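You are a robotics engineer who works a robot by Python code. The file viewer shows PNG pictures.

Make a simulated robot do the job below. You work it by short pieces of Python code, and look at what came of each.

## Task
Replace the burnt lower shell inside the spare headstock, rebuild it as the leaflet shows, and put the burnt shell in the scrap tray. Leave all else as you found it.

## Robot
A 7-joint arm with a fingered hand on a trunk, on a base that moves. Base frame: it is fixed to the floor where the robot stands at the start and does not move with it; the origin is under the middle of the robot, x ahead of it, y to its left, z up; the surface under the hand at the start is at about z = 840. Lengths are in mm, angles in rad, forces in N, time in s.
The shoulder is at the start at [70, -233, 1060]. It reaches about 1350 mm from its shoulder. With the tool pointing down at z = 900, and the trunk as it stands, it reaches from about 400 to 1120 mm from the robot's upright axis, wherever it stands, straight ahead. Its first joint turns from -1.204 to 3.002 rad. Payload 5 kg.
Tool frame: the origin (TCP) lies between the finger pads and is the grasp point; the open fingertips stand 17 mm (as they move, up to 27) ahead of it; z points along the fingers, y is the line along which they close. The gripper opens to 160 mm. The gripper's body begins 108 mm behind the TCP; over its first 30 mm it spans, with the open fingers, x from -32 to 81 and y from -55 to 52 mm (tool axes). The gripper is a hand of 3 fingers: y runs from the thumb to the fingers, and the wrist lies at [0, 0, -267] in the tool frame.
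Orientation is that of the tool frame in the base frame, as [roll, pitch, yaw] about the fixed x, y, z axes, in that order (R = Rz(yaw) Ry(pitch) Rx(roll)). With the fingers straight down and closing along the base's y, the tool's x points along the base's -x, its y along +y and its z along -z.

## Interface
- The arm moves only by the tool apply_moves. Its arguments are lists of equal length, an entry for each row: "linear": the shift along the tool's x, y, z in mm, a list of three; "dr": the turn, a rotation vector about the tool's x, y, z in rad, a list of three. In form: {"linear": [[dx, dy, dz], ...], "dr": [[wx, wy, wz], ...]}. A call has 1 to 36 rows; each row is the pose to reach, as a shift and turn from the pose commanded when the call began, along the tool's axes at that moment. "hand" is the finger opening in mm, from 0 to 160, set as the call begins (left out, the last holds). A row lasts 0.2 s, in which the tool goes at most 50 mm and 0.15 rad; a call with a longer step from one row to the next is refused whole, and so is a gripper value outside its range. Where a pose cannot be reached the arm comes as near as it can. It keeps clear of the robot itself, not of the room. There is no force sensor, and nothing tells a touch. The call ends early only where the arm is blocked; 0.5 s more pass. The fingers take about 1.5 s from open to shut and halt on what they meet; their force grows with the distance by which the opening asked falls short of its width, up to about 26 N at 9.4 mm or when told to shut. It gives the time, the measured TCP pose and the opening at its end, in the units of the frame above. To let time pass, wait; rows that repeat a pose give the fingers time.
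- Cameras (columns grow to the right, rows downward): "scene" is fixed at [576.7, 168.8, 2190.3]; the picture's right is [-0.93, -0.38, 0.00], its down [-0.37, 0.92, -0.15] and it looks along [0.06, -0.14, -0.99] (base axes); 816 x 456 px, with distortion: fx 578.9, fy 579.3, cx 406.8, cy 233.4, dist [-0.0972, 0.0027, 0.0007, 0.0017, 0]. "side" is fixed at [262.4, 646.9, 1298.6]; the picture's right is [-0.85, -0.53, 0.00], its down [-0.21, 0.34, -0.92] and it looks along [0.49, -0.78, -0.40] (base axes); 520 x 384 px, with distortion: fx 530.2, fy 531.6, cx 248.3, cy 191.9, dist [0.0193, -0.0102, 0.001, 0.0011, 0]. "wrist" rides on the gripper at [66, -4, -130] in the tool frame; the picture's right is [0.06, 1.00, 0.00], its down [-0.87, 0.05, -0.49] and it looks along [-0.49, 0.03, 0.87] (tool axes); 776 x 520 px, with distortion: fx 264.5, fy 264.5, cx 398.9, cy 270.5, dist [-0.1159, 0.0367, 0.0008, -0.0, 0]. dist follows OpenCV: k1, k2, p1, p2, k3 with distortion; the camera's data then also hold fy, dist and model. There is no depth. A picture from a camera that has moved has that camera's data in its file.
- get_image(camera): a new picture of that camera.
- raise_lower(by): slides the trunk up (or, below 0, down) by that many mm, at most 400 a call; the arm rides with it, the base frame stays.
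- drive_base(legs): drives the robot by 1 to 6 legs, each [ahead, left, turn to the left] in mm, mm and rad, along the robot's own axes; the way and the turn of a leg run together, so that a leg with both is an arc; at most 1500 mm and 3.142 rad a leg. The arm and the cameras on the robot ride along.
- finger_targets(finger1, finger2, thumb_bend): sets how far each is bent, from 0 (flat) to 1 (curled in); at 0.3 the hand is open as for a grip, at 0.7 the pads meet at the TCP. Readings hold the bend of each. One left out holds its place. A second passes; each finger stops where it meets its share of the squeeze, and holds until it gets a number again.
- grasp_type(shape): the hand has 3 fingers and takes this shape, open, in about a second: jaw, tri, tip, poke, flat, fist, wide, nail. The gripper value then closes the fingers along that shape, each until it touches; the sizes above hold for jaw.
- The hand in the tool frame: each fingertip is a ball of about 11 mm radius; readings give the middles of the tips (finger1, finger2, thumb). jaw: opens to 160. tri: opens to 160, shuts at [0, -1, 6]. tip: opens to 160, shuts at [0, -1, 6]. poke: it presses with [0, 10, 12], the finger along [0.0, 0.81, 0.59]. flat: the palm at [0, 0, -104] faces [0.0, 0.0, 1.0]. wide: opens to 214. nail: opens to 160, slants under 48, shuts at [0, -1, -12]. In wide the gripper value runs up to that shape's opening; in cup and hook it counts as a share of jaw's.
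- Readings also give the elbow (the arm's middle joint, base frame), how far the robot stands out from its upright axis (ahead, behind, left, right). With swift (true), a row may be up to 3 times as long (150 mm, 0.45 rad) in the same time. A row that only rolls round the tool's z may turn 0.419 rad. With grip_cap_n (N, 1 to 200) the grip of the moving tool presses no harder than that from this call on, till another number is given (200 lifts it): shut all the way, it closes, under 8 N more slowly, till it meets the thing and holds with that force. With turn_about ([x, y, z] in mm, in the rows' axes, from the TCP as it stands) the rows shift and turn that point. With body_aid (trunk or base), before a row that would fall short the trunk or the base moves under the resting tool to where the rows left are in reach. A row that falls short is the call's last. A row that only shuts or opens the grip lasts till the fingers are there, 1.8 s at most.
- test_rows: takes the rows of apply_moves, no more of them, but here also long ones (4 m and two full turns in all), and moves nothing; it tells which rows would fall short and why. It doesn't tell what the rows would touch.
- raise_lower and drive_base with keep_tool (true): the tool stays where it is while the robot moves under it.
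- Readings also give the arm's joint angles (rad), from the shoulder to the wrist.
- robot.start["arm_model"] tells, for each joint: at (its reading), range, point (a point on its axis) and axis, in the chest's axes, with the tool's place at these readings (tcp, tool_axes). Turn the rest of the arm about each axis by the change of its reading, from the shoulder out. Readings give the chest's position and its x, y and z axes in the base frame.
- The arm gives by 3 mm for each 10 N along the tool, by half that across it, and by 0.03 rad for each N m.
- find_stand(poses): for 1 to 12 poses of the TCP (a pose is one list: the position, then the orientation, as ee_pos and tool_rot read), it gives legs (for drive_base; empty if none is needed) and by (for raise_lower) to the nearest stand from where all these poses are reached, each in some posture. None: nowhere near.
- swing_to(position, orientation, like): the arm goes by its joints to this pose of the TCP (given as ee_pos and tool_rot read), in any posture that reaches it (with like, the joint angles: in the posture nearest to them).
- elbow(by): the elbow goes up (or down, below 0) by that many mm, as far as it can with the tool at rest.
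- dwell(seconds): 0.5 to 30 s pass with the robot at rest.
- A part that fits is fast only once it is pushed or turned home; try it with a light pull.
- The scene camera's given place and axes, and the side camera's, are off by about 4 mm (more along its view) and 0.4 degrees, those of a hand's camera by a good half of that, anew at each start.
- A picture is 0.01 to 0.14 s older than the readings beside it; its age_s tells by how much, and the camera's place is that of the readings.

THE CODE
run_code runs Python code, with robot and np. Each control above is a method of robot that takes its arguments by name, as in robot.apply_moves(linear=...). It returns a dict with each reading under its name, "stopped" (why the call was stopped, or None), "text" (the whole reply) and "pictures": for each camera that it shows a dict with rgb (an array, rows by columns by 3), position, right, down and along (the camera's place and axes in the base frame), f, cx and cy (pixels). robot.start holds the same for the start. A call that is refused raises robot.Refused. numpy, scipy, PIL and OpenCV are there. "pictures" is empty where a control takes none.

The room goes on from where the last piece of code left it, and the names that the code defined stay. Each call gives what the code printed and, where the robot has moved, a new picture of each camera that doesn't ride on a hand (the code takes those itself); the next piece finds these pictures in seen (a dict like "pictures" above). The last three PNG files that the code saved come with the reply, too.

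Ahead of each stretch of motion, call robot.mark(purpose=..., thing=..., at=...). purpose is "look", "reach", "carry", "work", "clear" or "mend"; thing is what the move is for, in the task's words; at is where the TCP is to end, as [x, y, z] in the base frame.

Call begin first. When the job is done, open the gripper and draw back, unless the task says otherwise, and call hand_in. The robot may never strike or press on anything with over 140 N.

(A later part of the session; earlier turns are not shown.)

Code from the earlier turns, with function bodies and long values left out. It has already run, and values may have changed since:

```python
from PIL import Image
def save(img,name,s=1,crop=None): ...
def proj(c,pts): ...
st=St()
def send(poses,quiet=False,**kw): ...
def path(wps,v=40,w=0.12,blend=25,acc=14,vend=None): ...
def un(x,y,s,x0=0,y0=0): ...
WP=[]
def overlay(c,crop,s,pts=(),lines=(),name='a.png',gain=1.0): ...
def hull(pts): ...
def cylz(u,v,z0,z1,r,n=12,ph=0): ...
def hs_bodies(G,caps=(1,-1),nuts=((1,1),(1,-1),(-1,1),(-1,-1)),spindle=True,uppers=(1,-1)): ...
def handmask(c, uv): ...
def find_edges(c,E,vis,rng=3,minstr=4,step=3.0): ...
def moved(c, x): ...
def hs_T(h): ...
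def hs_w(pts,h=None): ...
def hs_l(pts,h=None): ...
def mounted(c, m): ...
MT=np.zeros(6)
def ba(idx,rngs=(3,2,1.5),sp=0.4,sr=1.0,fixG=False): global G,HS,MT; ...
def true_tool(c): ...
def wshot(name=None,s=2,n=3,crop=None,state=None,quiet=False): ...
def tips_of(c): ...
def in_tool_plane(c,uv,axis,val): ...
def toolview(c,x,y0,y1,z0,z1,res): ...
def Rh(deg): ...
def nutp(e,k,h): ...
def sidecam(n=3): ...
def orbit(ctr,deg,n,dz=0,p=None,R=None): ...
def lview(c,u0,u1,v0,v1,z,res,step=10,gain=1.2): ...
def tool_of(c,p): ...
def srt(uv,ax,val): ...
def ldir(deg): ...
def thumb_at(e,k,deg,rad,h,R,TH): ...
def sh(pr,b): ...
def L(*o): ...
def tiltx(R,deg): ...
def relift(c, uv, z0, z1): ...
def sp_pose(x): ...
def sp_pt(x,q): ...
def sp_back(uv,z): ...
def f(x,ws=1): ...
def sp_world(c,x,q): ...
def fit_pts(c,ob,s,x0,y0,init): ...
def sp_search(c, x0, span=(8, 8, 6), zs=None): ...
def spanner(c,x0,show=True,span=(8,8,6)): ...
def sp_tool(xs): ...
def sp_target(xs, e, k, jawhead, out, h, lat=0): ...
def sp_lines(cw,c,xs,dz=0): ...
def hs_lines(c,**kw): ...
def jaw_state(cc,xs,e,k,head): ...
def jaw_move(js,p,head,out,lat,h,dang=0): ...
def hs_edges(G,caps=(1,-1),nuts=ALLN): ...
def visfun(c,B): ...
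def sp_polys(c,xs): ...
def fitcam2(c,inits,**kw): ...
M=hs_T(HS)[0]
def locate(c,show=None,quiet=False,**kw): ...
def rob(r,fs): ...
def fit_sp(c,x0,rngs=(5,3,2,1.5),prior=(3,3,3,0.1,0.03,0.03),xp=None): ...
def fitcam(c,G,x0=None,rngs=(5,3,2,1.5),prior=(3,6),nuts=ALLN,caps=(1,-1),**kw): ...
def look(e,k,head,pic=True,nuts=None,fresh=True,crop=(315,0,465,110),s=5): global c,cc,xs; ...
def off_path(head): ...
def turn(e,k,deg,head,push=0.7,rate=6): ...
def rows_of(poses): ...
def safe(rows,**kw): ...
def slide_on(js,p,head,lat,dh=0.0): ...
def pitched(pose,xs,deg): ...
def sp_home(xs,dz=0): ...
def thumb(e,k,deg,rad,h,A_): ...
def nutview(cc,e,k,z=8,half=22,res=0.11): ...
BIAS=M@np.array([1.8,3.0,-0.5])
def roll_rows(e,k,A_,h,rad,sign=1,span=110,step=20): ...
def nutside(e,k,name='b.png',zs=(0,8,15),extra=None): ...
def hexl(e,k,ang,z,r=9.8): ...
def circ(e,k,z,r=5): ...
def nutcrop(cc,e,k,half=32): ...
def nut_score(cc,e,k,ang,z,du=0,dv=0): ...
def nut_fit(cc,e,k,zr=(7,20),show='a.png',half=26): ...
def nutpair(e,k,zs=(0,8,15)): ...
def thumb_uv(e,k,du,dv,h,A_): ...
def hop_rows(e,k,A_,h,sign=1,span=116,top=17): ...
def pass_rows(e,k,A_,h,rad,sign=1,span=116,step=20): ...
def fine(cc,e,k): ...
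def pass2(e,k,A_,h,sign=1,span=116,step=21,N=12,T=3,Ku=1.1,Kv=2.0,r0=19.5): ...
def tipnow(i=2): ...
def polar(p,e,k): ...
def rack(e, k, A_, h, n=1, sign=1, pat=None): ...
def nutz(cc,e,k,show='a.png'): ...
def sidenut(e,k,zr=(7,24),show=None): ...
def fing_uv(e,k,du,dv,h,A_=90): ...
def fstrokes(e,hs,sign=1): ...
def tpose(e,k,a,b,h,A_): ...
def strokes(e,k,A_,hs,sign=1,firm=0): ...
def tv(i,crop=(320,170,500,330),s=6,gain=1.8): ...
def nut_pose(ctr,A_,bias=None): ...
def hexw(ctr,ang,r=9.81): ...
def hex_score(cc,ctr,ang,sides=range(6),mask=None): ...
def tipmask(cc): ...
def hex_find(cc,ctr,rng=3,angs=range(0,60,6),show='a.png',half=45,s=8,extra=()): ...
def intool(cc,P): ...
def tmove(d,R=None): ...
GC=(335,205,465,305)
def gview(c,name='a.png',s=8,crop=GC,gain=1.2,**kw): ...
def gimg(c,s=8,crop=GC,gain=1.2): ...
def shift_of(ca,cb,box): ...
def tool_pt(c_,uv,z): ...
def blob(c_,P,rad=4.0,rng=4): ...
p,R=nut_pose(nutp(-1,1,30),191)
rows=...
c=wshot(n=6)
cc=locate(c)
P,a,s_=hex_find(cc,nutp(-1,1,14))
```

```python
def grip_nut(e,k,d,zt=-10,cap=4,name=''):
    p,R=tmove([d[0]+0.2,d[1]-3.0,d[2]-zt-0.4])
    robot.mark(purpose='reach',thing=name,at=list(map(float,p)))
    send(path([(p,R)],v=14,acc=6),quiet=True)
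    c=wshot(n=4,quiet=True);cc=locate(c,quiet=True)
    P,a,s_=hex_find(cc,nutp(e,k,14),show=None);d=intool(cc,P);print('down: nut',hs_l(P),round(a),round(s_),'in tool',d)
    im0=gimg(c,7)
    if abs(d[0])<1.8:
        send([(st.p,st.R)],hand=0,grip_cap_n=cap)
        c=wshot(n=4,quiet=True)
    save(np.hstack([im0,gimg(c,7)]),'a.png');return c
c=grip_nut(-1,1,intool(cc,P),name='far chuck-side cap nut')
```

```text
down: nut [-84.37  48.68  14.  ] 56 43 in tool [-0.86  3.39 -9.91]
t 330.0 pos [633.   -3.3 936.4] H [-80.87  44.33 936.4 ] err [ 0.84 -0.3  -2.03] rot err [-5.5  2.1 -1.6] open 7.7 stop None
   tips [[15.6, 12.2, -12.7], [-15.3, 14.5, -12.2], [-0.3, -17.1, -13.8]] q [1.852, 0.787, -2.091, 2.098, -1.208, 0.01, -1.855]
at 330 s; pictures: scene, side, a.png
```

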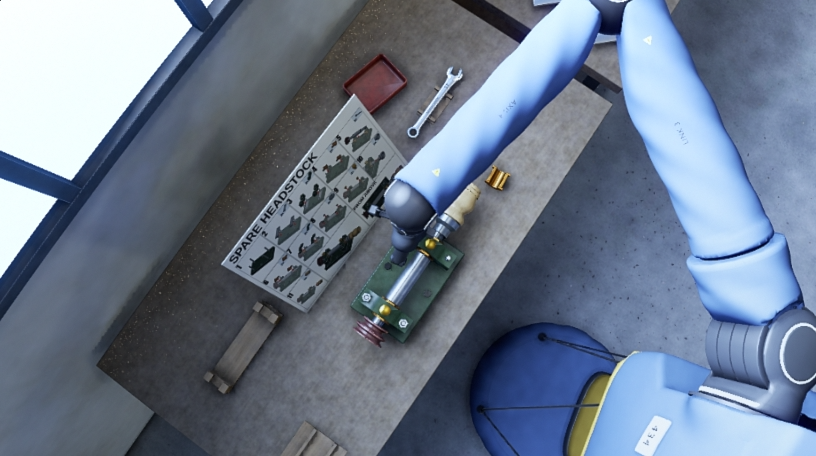

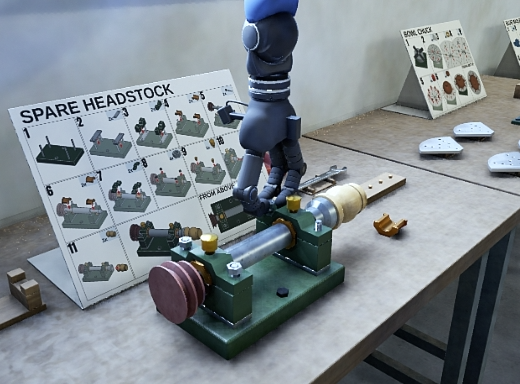

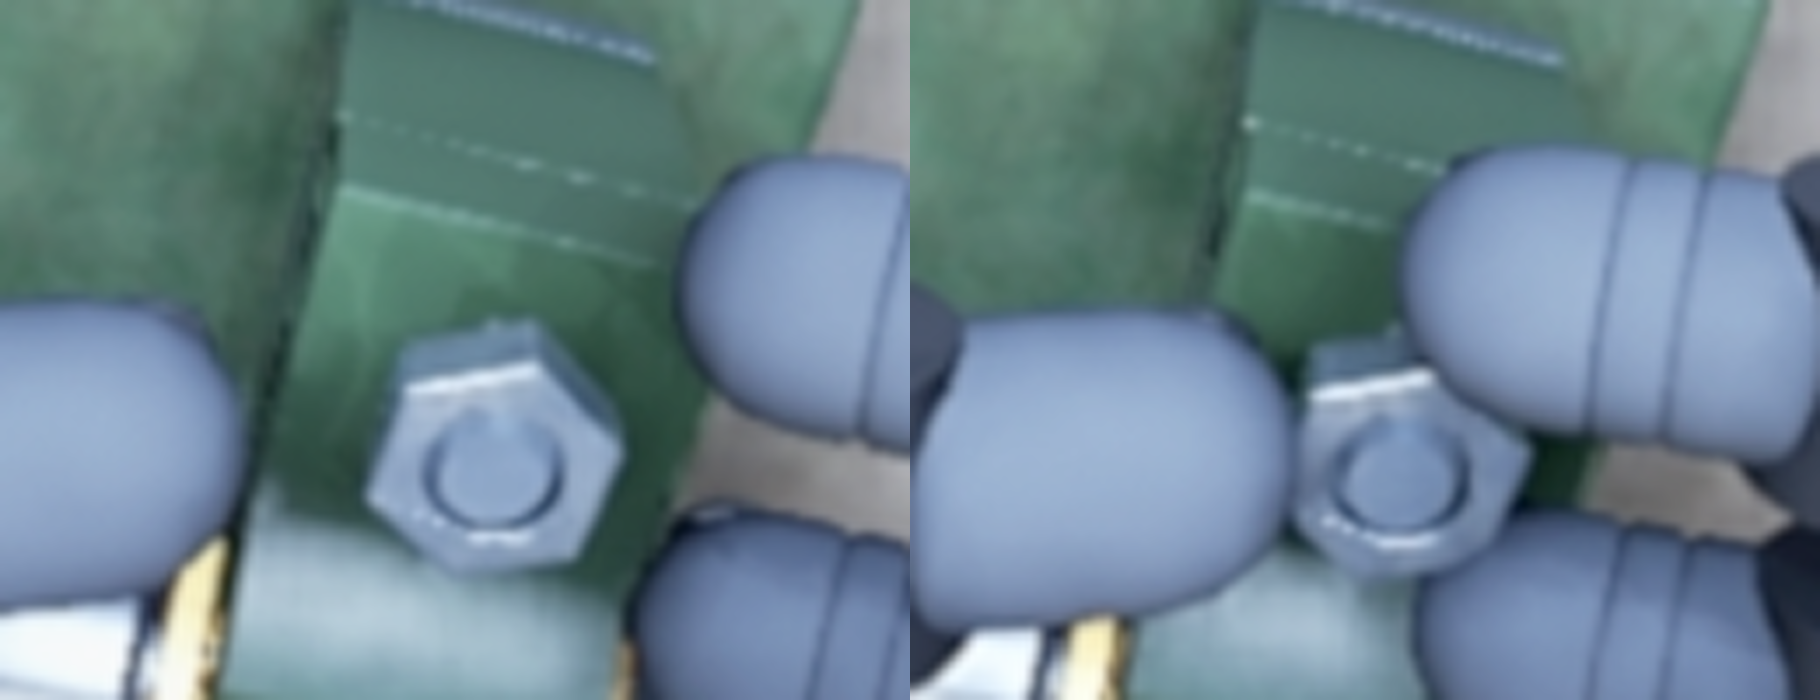

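```python
c_prev=c
p,R=tmove([0,0,-7])
robot.mark(purpose='work',thing='far chuck-side cap nut',at=list(map(float,p)))
send([tmove([0,0,-2]),tmove([0,0,-4.5]),(p,R)])
c=wshot(n=4)
save(np.hstack([gimg(c_prev,7),gimg(c,7)]),'a.png')
```

```text
t 331.1 pos [632.6  -2.7 944.6] H [-80.37  43.81 944.6 ] err [ 0.44  0.3  -0.83] rot err [-5.6  0.1 -1.6] open 5.9 stop None
   tips [[14.7, 10.4, -12.9], [-15.1, 14.9, -12.9], [-0.2, -14.6, -13.8]] q [1.861, 0.789, -2.084, 2.101, -1.215, 0.019, -1.854]
pic 96 tcp local [-80.96  48.41  10.24] off cmd [ 1.22  1.79 -0.15] rot [-2.8  1.1 -1. ]
at 331 s; pictures: scene, side, a.png
```

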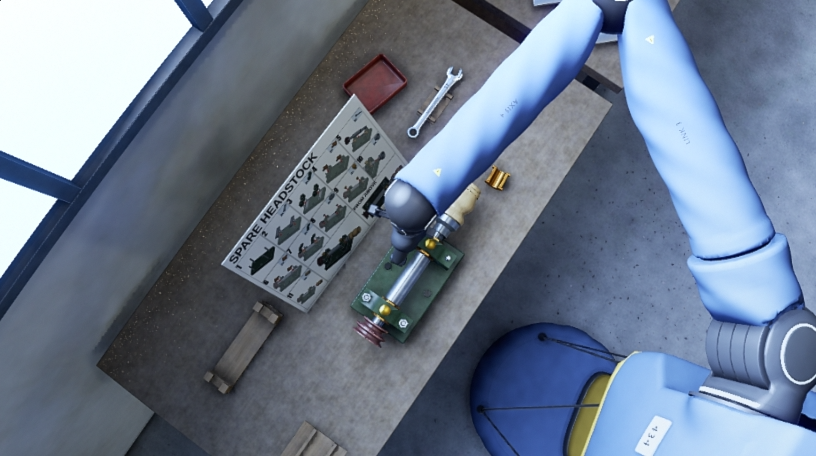

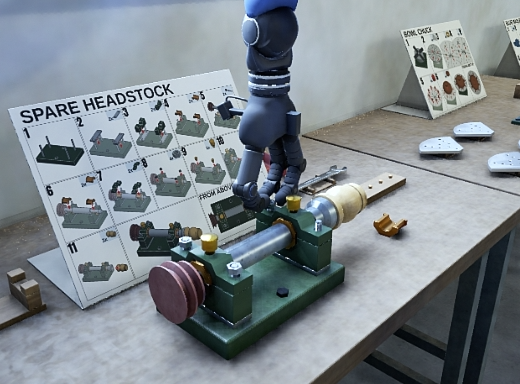

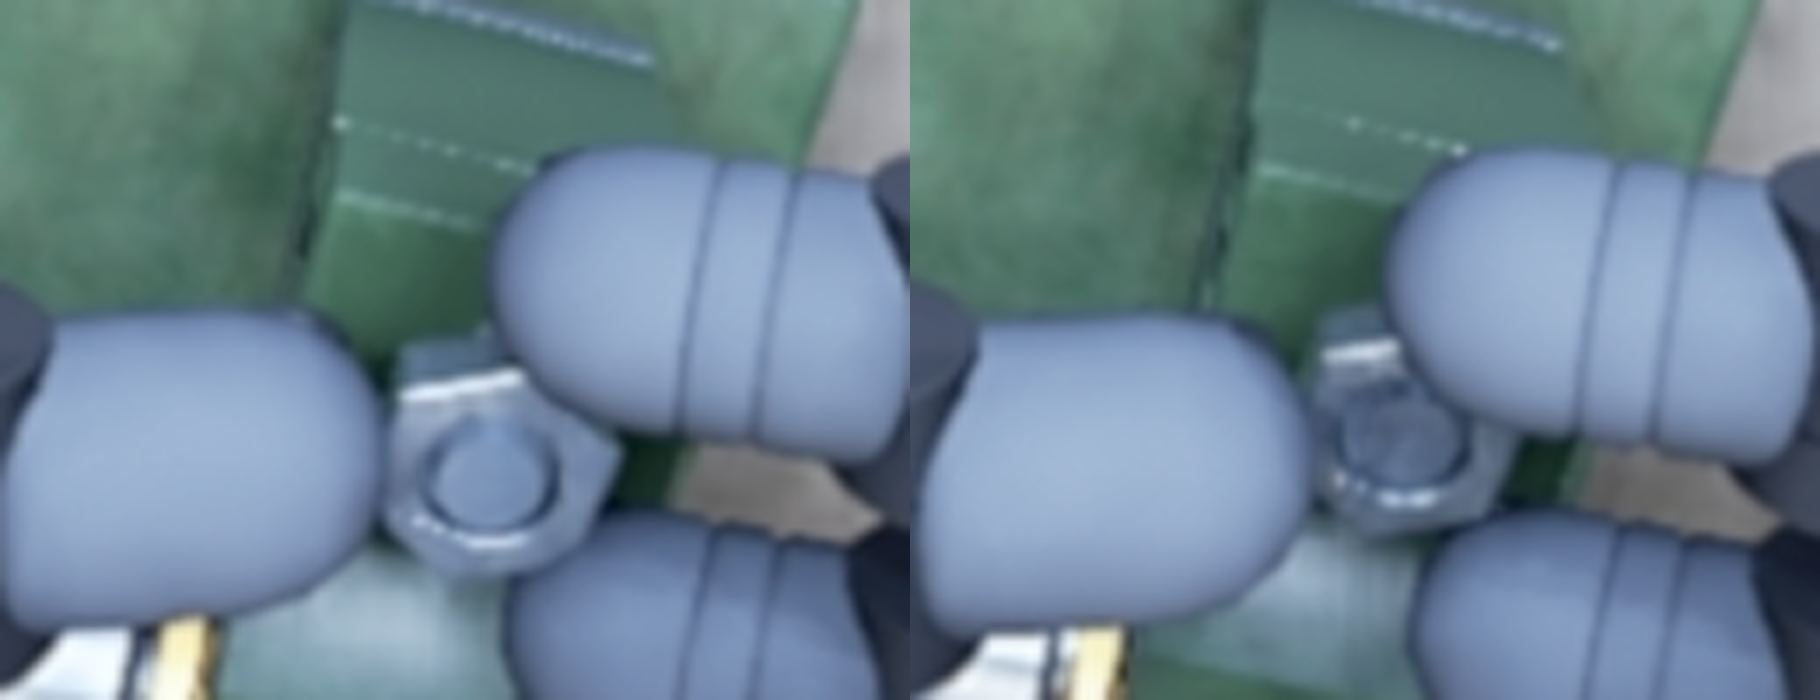

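```python
robot.mark(purpose='mend',thing='far chuck-side cap nut',at=list(map(float,tmove([0,0,7.5])[0])))
send([(st.p,st.R),tmove([-0.3,0,2]),tmove([-0.6,0,5.5]),tmove([-0.7,0,7.5])],hand=20,grip_cap_n=16,quiet=True)
c=wshot(n=4,quiet=True);cc=locate(c,quiet=True)
P,a,s_=hex_find(cc,nutp(-1,1,14),show=None);d=intool(cc,P);print('down: nut',hs_l(P),round(a),round(s_),'in tool',d,st.last['fingertips'])
im0=gimg(c,6)
if abs(d[0])<1.8 and d[2]<-8.5:
    send([(st.p,st.R)],hand=0)
    c=wshot(n=4,quiet=True);im1=gimg(c,6)
    ctr=st.p+st.R@np.array([0,3.3,0])
    robot.mark(purpose='work',thing='far chuck-side cap nut',at=list(map(float,st.p+[0,0,1])))
    send(orbit(ctr,20,3,dz=0.8))
    c=wshot(n=4,quiet=True);cc=locate(c,quiet=True);im2=gimg(c,6)
    save(np.hstack([im0,im1,im2]),'a.png')
```

```text
down: nut [-84.51  48.63  14.  ] 55 44 in tool [ -1.11   3.09 -10.32] [[14.0, 20.2, -12.7], [-15.2, 20.5, -12.5], [-0.2, -21.7, -13.2]]
t 333.9 pos [632.7  -3.3 936.9] H [-80.94  44.04 936.9 ] err [ 1.24 -0.32 -1.03] rot err [-5.5  2.1 -1.6] open 8.2 stop None
   tips [[14.3, 11.3, -11.4], [-14.4, 17.5, -11.3], [-0.4, -18.1, -12.8]] q [1.85, 0.789, -2.087, 2.096, -1.21, 0.009, -1.857]
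t 335.0 pos [632.   -2.2 937. ] H [-80.02  43.11 937.  ] err [ 1.67  0.95 -1.73] rot err [-0.2 -4.3 -2.7] open 3.7 stop None
   tips [[15.4, 5.8, -14.1], [-15.8, 14.6, -11.8], [-0.2, -15.2, -14.6]] q [1.857, 0.787, -2.105, 2.103, -1.189, 0.003, -2.203]
at 335 s; pictures: scene, side
```

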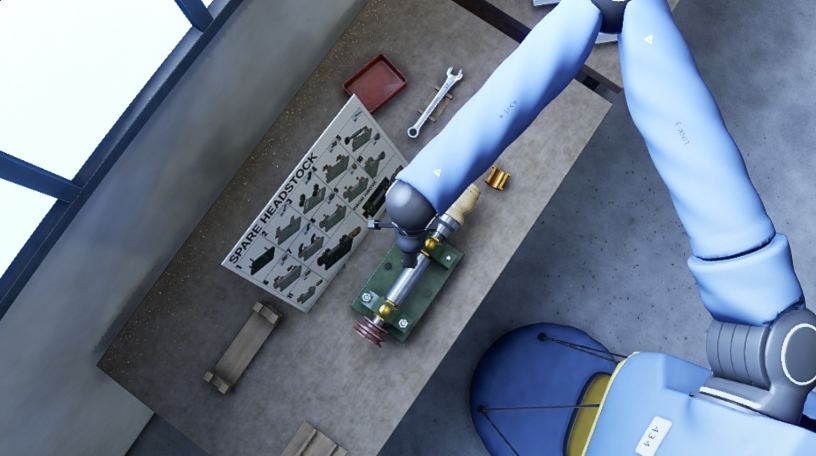

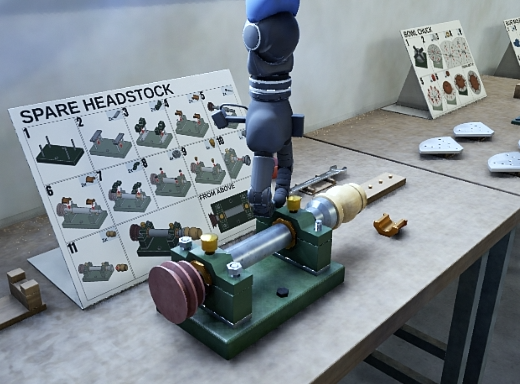

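```python
save(np.hstack([im0,im1,im2]),'e.png')
save(np.hstack([nutview(locate(mounted(WP[i],MT),quiet=True),-1,1,14,22,0.08) for i in(-3,-2,-1)]),'f.png')
```

```text
at 335 s; pictures: f.png
```

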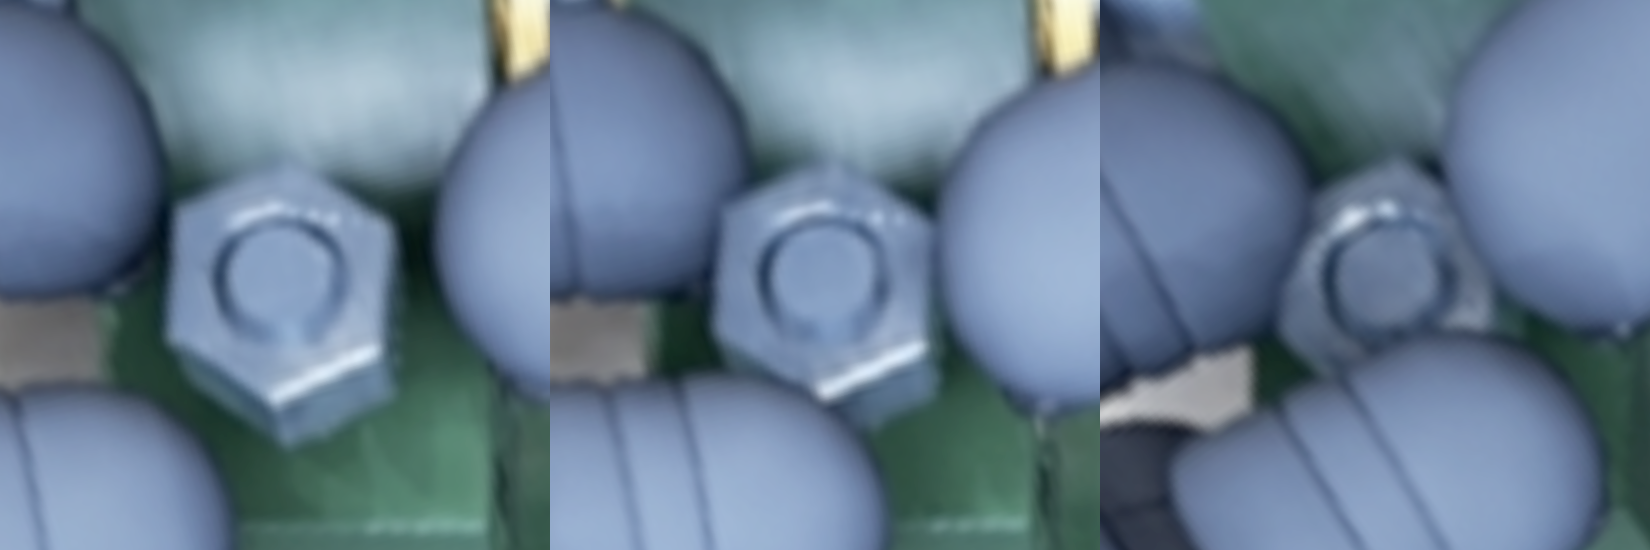

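```python
c_prev=c
p,R=tmove([0,0,-6])
robot.mark(purpose='work',thing='far chuck-side cap nut',at=list(map(float,p)))
send([tmove([0,0,-2]),tmove([0,0,-4]),(p,R)])
c=wshot(n=4)
save(np.hstack([gimg(c_prev,7),gimg(c,7)]),'a.png')
save(np.hstack(nutpair(-1,1)),'b.png')
```

```text
t 336.0 pos [631.7  -2.  943.9] H [-79.89  42.78 943.9 ] err [ 1.37  1.15 -0.83] rot err [-0.2 -4.3 -2.7] open 0.0 stop None
   tips [[15.8, 2.5, -14.6], [-15.0, 12.1, -11.9], [0.5, -11.8, -14.5]] q [1.864, 0.789, -2.101, 2.107, -1.194, 0.009, -2.199]
pic 100 tcp local [-81.49  46.46   9.  ] off cmd [ 1.23  1.6  -0.68] rot [ 0.3 -4.  -3.4]
at 336 s; pictures: scene, side, a.png, b.png
```

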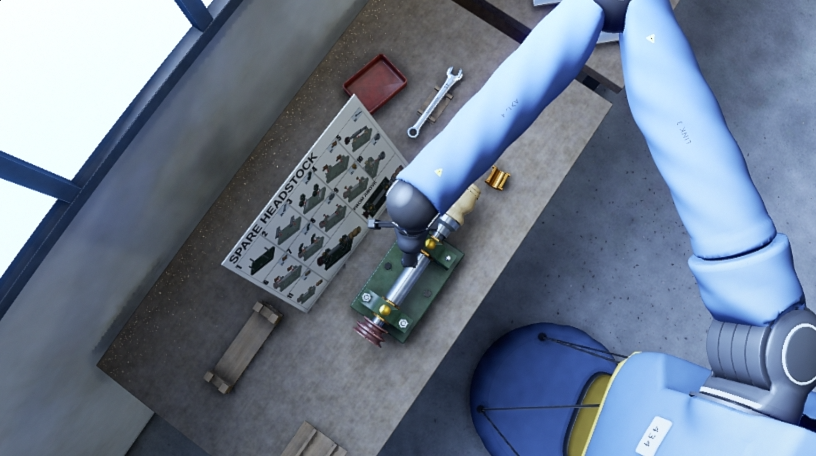

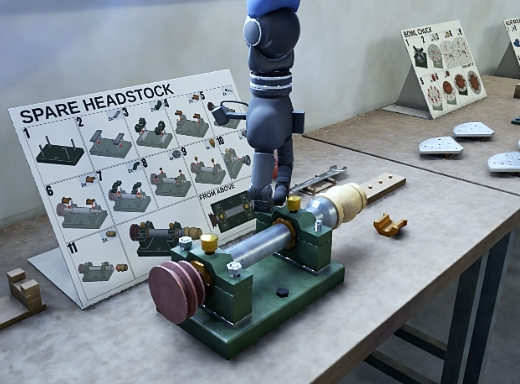

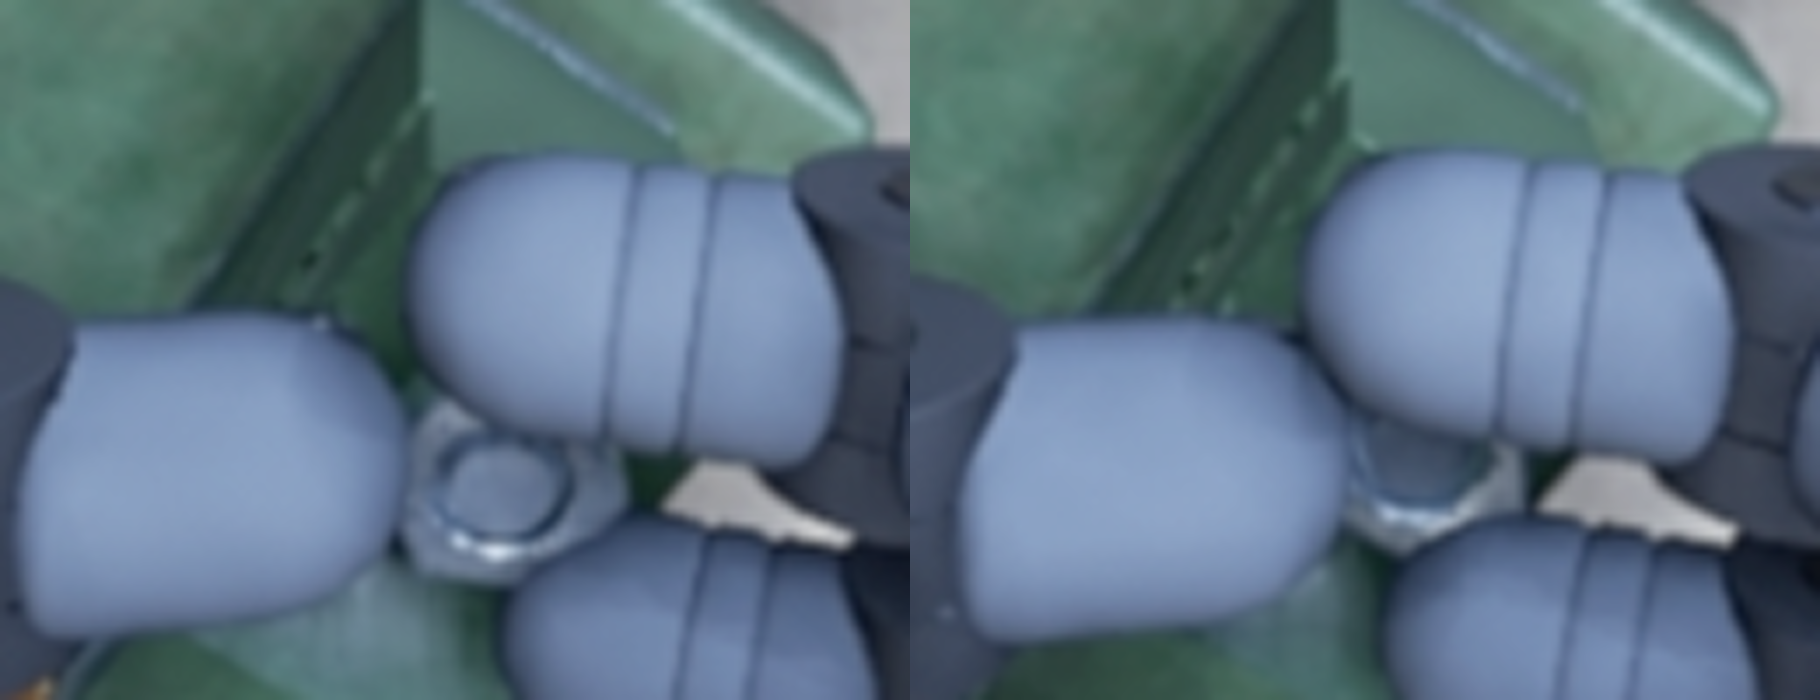

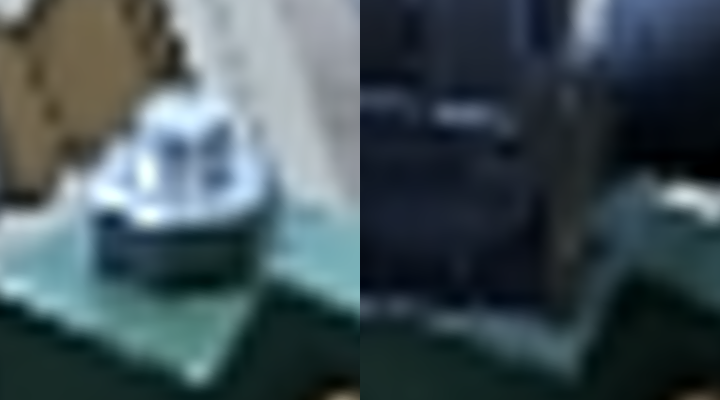

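```python
c=wshot(n=12);cc=locate(c)
cr=(380,240,435,295)
ims=[]
for z in(14,17):
    overlay(cc,cr,14,lines=[proj(cc,circ(-1,1,z,5.3)+M[:,0]*.4+M[:,1]*.65),proj(cc,hexl(-1,1,25.5,z)+M[:,0]*.4+M[:,1]*.65)] if z==14 else [],name='t.png',gain=1.0)
    im=np.array(Image.open('t.png'));ims.append(np.clip((im.astype(float)-30)*1.7,0,255).astype(np.uint8))
save(np.hstack(ims),'g.png')
```

```text
pic 101 tcp local [-81.49  46.46   9.  ] off cmd [ 1.23  1.6  -0.68] rot [ 0.3 -4.  -3.4]
  fit: tcp shift [ 2.04  0.48 -0.51] rot [-3.12  7.73  0.93] n 378 md 0.31
at 336 s; pictures: t.png, g.png
```

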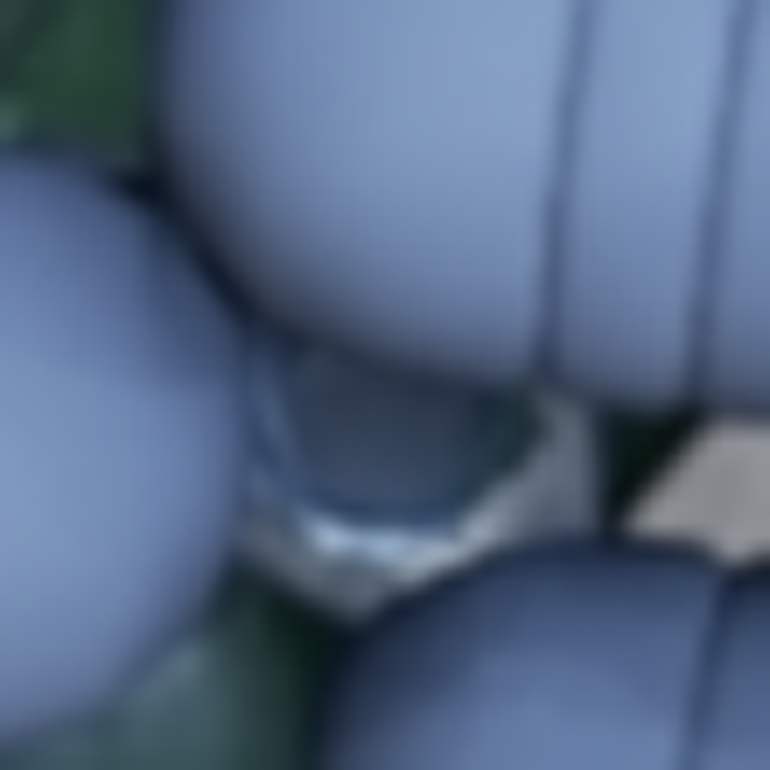

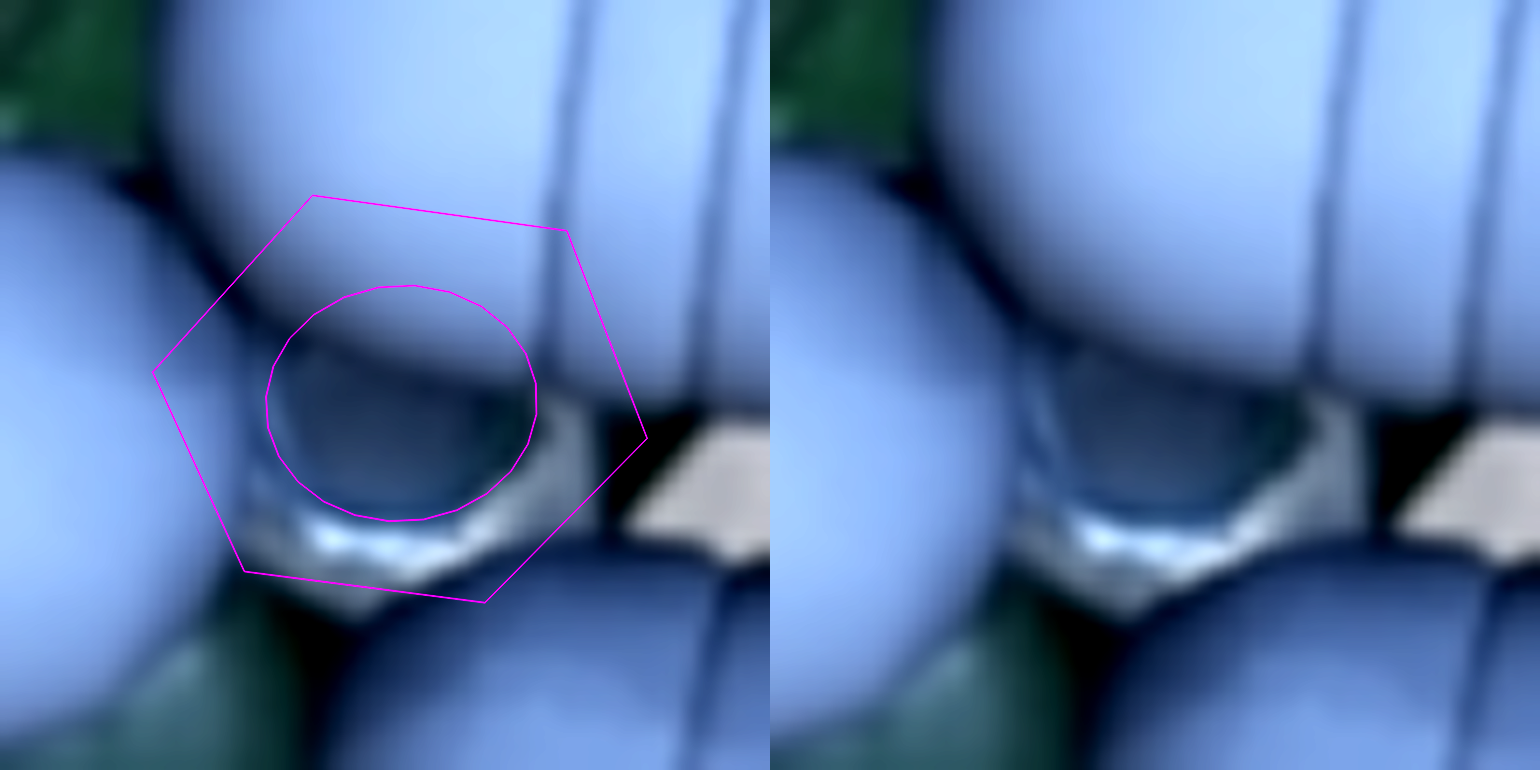

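```python
robot.mark(purpose='mend',thing='far chuck-side cap nut',at=list(map(float,tmove([0,0,6.5])[0])))
send([(st.p,st.R)]*2+[tmove([-0.2,0,2.5]),tmove([-0.4,0,5]),tmove([-0.4,0,6.8])],hand=19,grip_cap_n=10,quiet=True)
c=wshot(n=4,quiet=True);cc=locate(c,quiet=True)
P,a,s_=hex_find(cc,nutp(-1,1,14),show=None);d=intool(cc,P);print('down: nut',hs_l(P),round(a),round(s_),'in tool',d,st.last['fingertips'],hs_l(cc['tcp']))
save(gimg(c,8),'a.png');print(sidenut(-1,1,zr=(7,16)))
```

```text
down: nut [-84.43  48.5   14.  ] 33 48 in tool [  0.08   3.32 -12.14] [[15.2, 19.5, -10.7], [-14.8, 20.4, -12.3], [0.3, -22.2, -13.3]] [-81.64  46.7    1.86]
(np.float64(46.8), np.float64(13.22), np.float64(30.2))
at 338 s; pictures: scene, side, a.png
```

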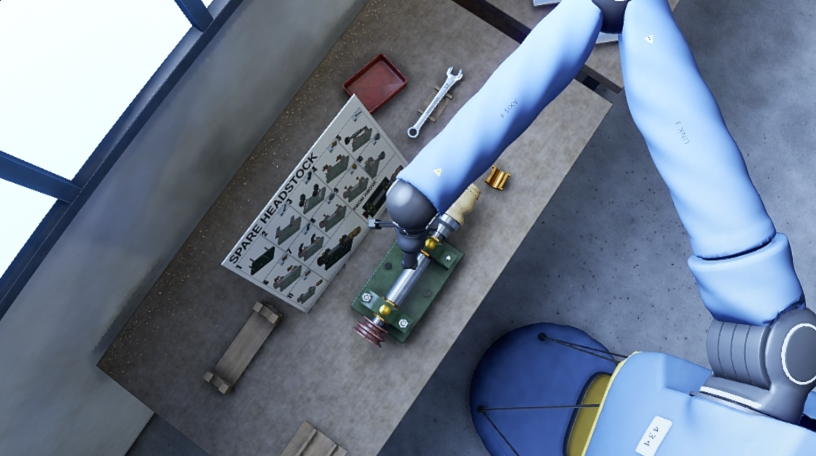

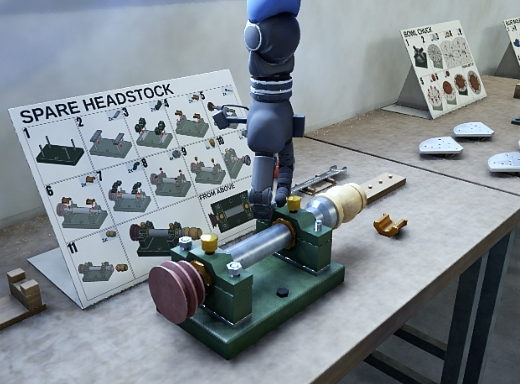

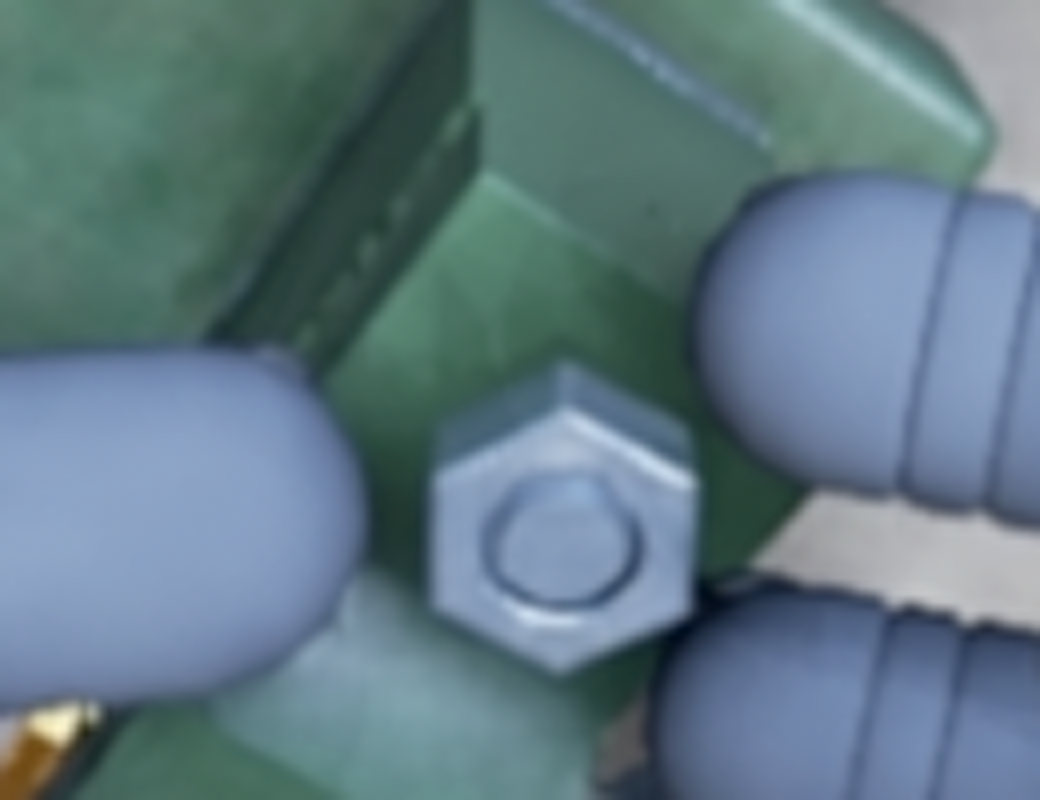

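```python
def close_pull(name,cap=10,up=7):
    robot.mark(purpose='work',thing=name,at=list(map(float,st.p+[0,0,up])))
    send([(st.p,st.R)],hand=0,grip_cap_n=cap)
    c0=wshot(n=4,quiet=True)
    send([tmove([0,0,-up*.28]),tmove([0,0,-up*.64]),tmove([0,0,-up])])
    c1=wshot(n=4,quiet=True)
    save(np.hstack([gimg(c0,7),gimg(c1,7)]),'a.png');return c1
c=close_pull('far chuck-side cap nut')
```

```text
t 339.3 pos [631.7  -4.2 936.2] H [-82.03  43.26 936.2 ] err [ 1.75 -0.92 -1.73] rot err [ 1.8 -3.6 -4.6] open 5.4 stop None
   tips [[14.9, 10.6, -12.2], [-14.9, 13.6, -11.9], [-0.3, -16.5, -14.6]] q [1.854, 0.789, -2.103, 2.103, -1.19, 0.002, -2.203]
t 340.8 pos [630.4  -3.1 943.3] H [-81.24  41.75 943.3 ] err [ 0.45  0.18 -1.63] rot err [ 1.8 -3.6 -4.6] open 3.1 stop None
   tips [[15.2, 10.3, -12.2], [-15.3, 10.9, -12.1], [0.1, -15.4, -13.7]] q [1.862, 0.791, -2.098, 2.108, -1.199, 0.01, -2.197]
at 341 s; pictures: scene, side, a.png
```

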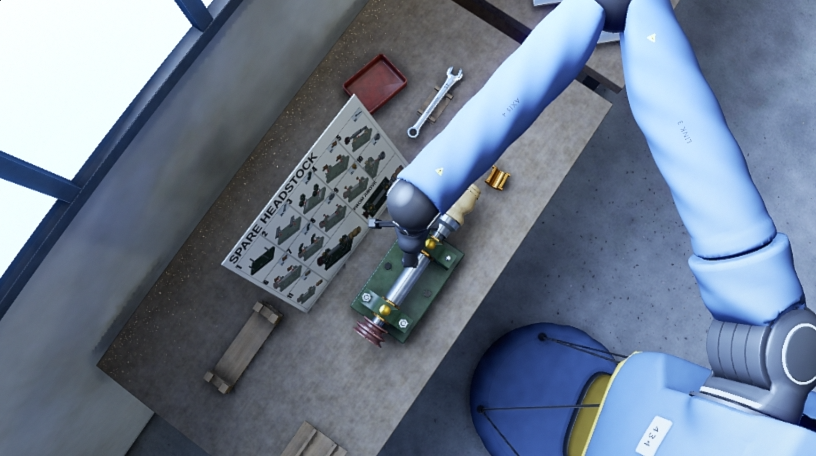

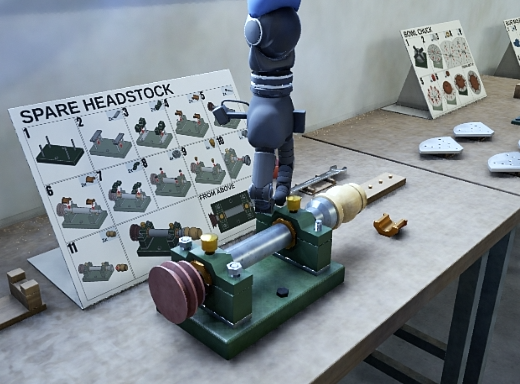

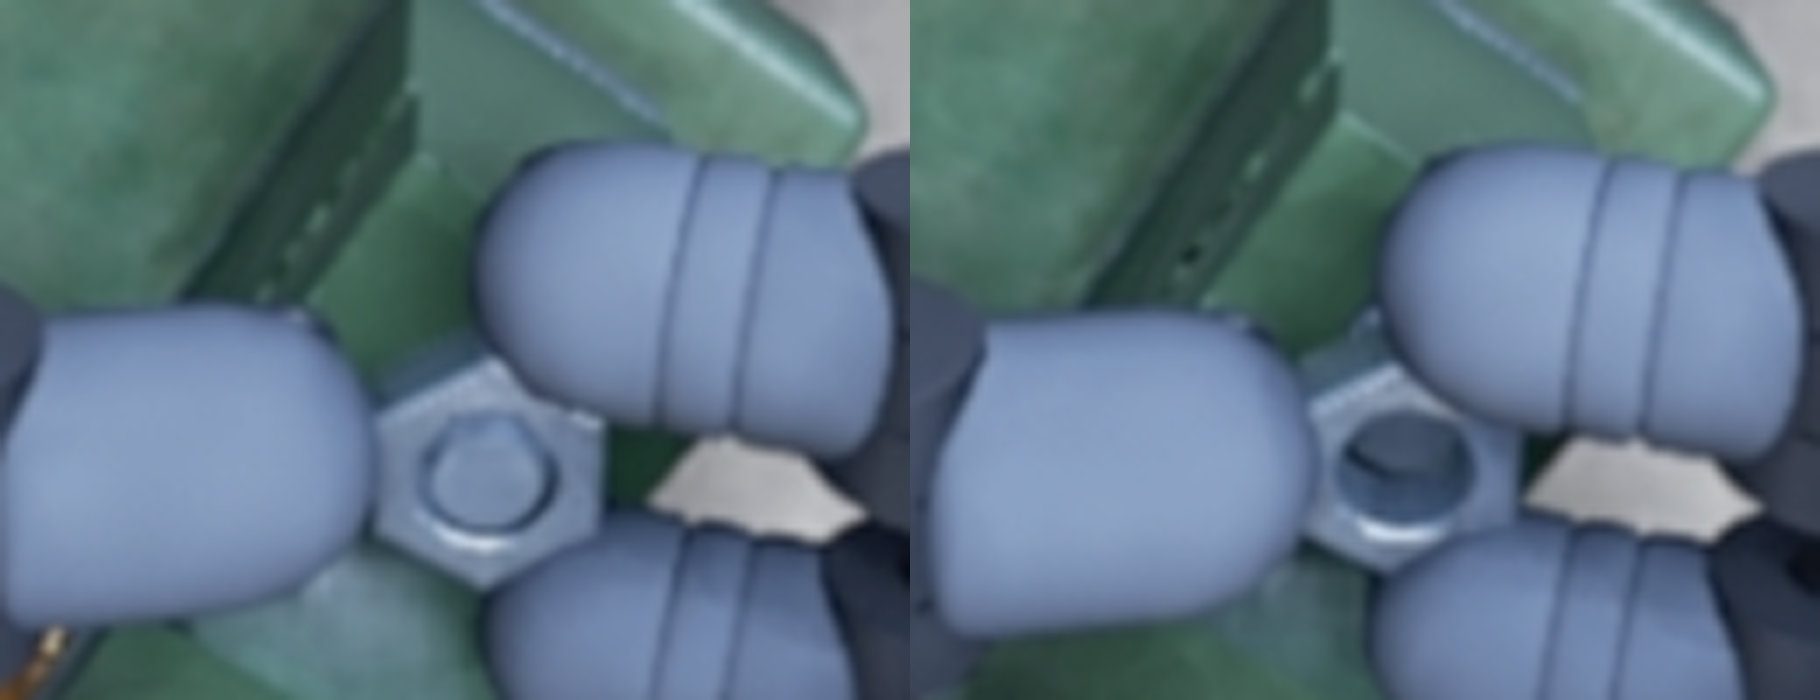

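```python
c92=mounted(WP[92],MT)
def pegs(c_,zt=-76):
    Q=[blob(c_,hs_w([u,80,zt]),3.8) for u in(-435,-475)];return Q[0][0],Q[1][0],np.linalg.norm(Q[0][0]-Q[1][0])
def board_cam(c_):
    # shift the camera so that the two free pegs come to their nominal places
    a,b,d=pegs(c_);h=c_['position'][2]-a[2];dz=h*(40/d-1)*0.6
    c2=dict(c_);c2['position']=np.array(c_['position'])+[0,0,dz];c2['tcp']=c_['tcp']+[0,0,dz]
    a,b,d2=pegs(c2);sh=(hs_w([-435,80,-76])*0.75+hs_w([-475,80,-76])*0.25)-(a*.75+b*.25)
    c2['position']=c2['position']+sh;c2['tcp']=c2['tcp']+sh
    print('  board fit: spacing',round(d,2),'dz',round(dz,2),'shift',np.round(M.T@sh,2));return c2
cb=board_cam(c92);NUT1,a1,s_=hex_find(cb,hs_w([-395,80,-73]),show=None);print(hs_l(NUT1),a1,s_)
NH=in_tool_plane(c,un(1407-910,467,7,GC[0],GC[1]),2,-10.3);print(NH)
R=Rh(120);p=NUT1+[0,0,8+13]-R@NH-BIAS*[.7,.7,1]
rows=path([(st.p+[0,0,7],st.R,6),(st.p+[0,0,46],st.R,28),(hs_w([-220,62,58]),Rh(165)),(hs_w([-345,75,22]),Rh(125)),(p+[0,0,22],R,35),(p,R,14)],v=45,w=0.13,blend=18,acc=10)
print(len(rows))
robot.mark(purpose='carry',thing='far chuck-side cap nut',at=list(map(float,p-[0,0,13])))
safe(rows,grip_cap_n=4)
c=wshot(n=5);cb=board_cam(c);print('nut1 top in tool',intool(cb,NUT1))
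gview(cb,'b.png',lines=[proj(cb,hexw(NUT1,a1+30))])
```

```text
board fit: spacing 39.92 dz 0.17 shift [0.13 1.54 0.  ]
[-396.39   80.99  -73.  ] 25.48305834641086 36.03967299436048
[ -0.25   3.59 -10.3 ]
21
t 346.0 pos [ 601.5 -317.5  873. ] H [-394.37   82.2   873.  ] err [ 2.06 -0.3  -0.25] rot err [-1.8 -4.3  3.6] open 3.9 stop None
   tips [[15.5, 11.3, -10.9], [-14.5, 12.3, -11.6], [0.0, -15.8, -13.2]] q [1.85, 1.269, -2.197, 1.906, -1.204, -0.049, -1.279]
pic 105 tcp local [-396.43   86.71  -61.68] off cmd [-0.35  4.58  0.12] rot [-2.4 -3.7  4.5]
  board fit: spacing 39.73 dz 0.6 shift [ 0.58 -1.14  0.  ]
nut1 top in tool [-1.88  4.27 11.89]
at 346 s; pictures: scene, side, b.png
```

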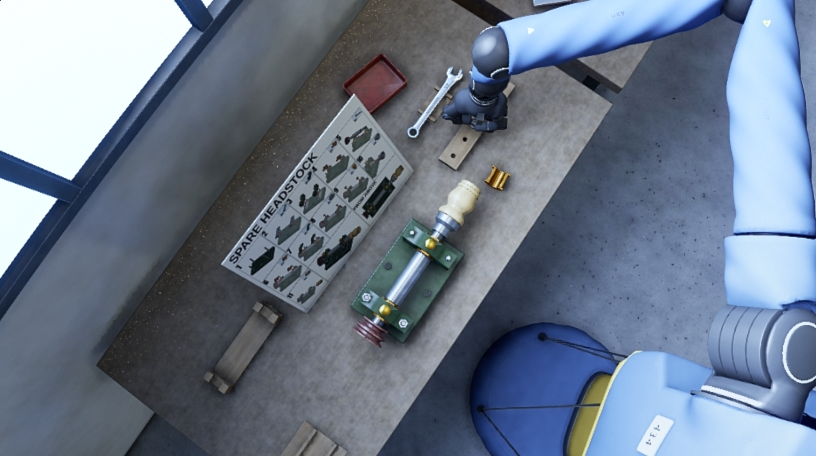

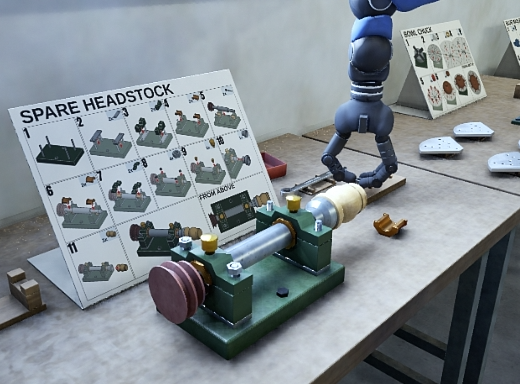

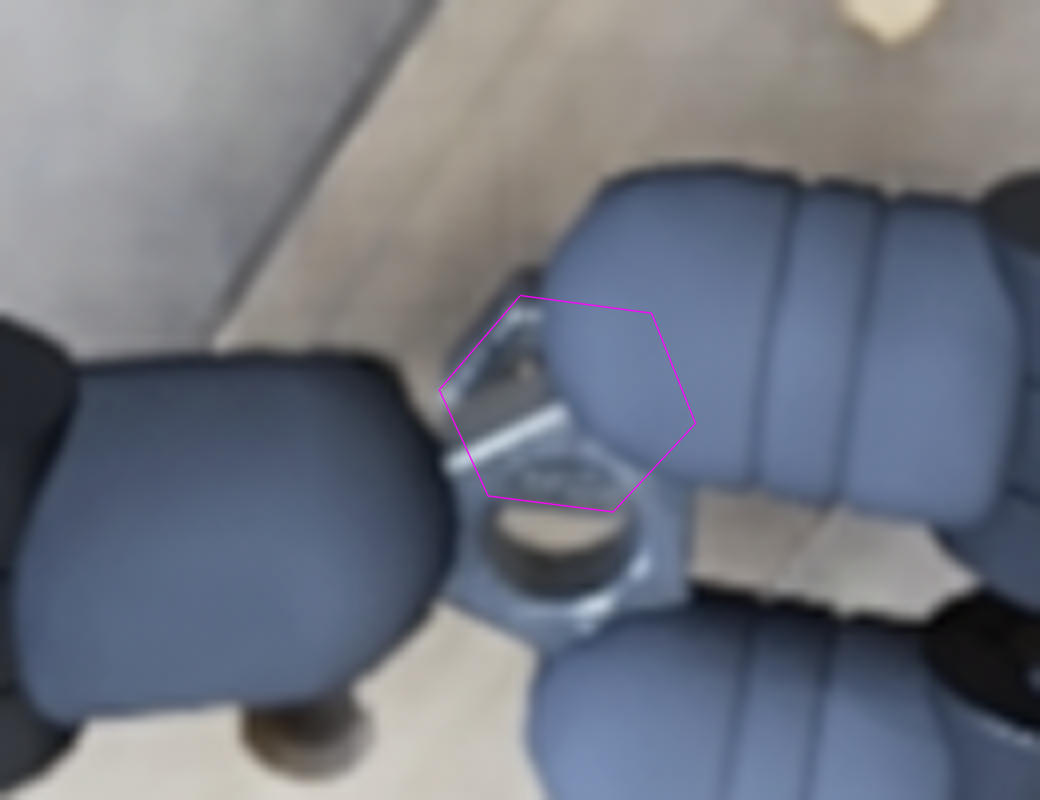

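```python
def set_on(top,NH,cb,name,extra=0.7,off=(0,0)):
    d=intool(cb,top)-NH-[0,0,8]+[off[0],off[1],extra]
    rows=[tmove([d[0],d[1],d[2]*f]) for f in(0.3,0.6,0.85,1)]
    robot.mark(purpose='carry',thing=name,at=list(map(float,rows[-1][0])))
    send(rows,quiet=True)
    c=wshot(n=4,quiet=True);cb=board_cam(c);print('support top in tool',intool(cb,top),'nut bottom',NH+[0,0,8])
    gview(cb,'b.png');return cb
cb=set_on(NUT1,NH,cb,'far chuck-side cap nut',off=(-0.3,0))
```

```text
board fit: spacing 40.04 dz -0.09 shift [1.41 1.23 0.  ]
support top in tool [ 0.58  3.33 -1.66] nut bottom [-0.25  3.59 -2.3 ]
at 347 s; pictures: scene, side, b.png
```

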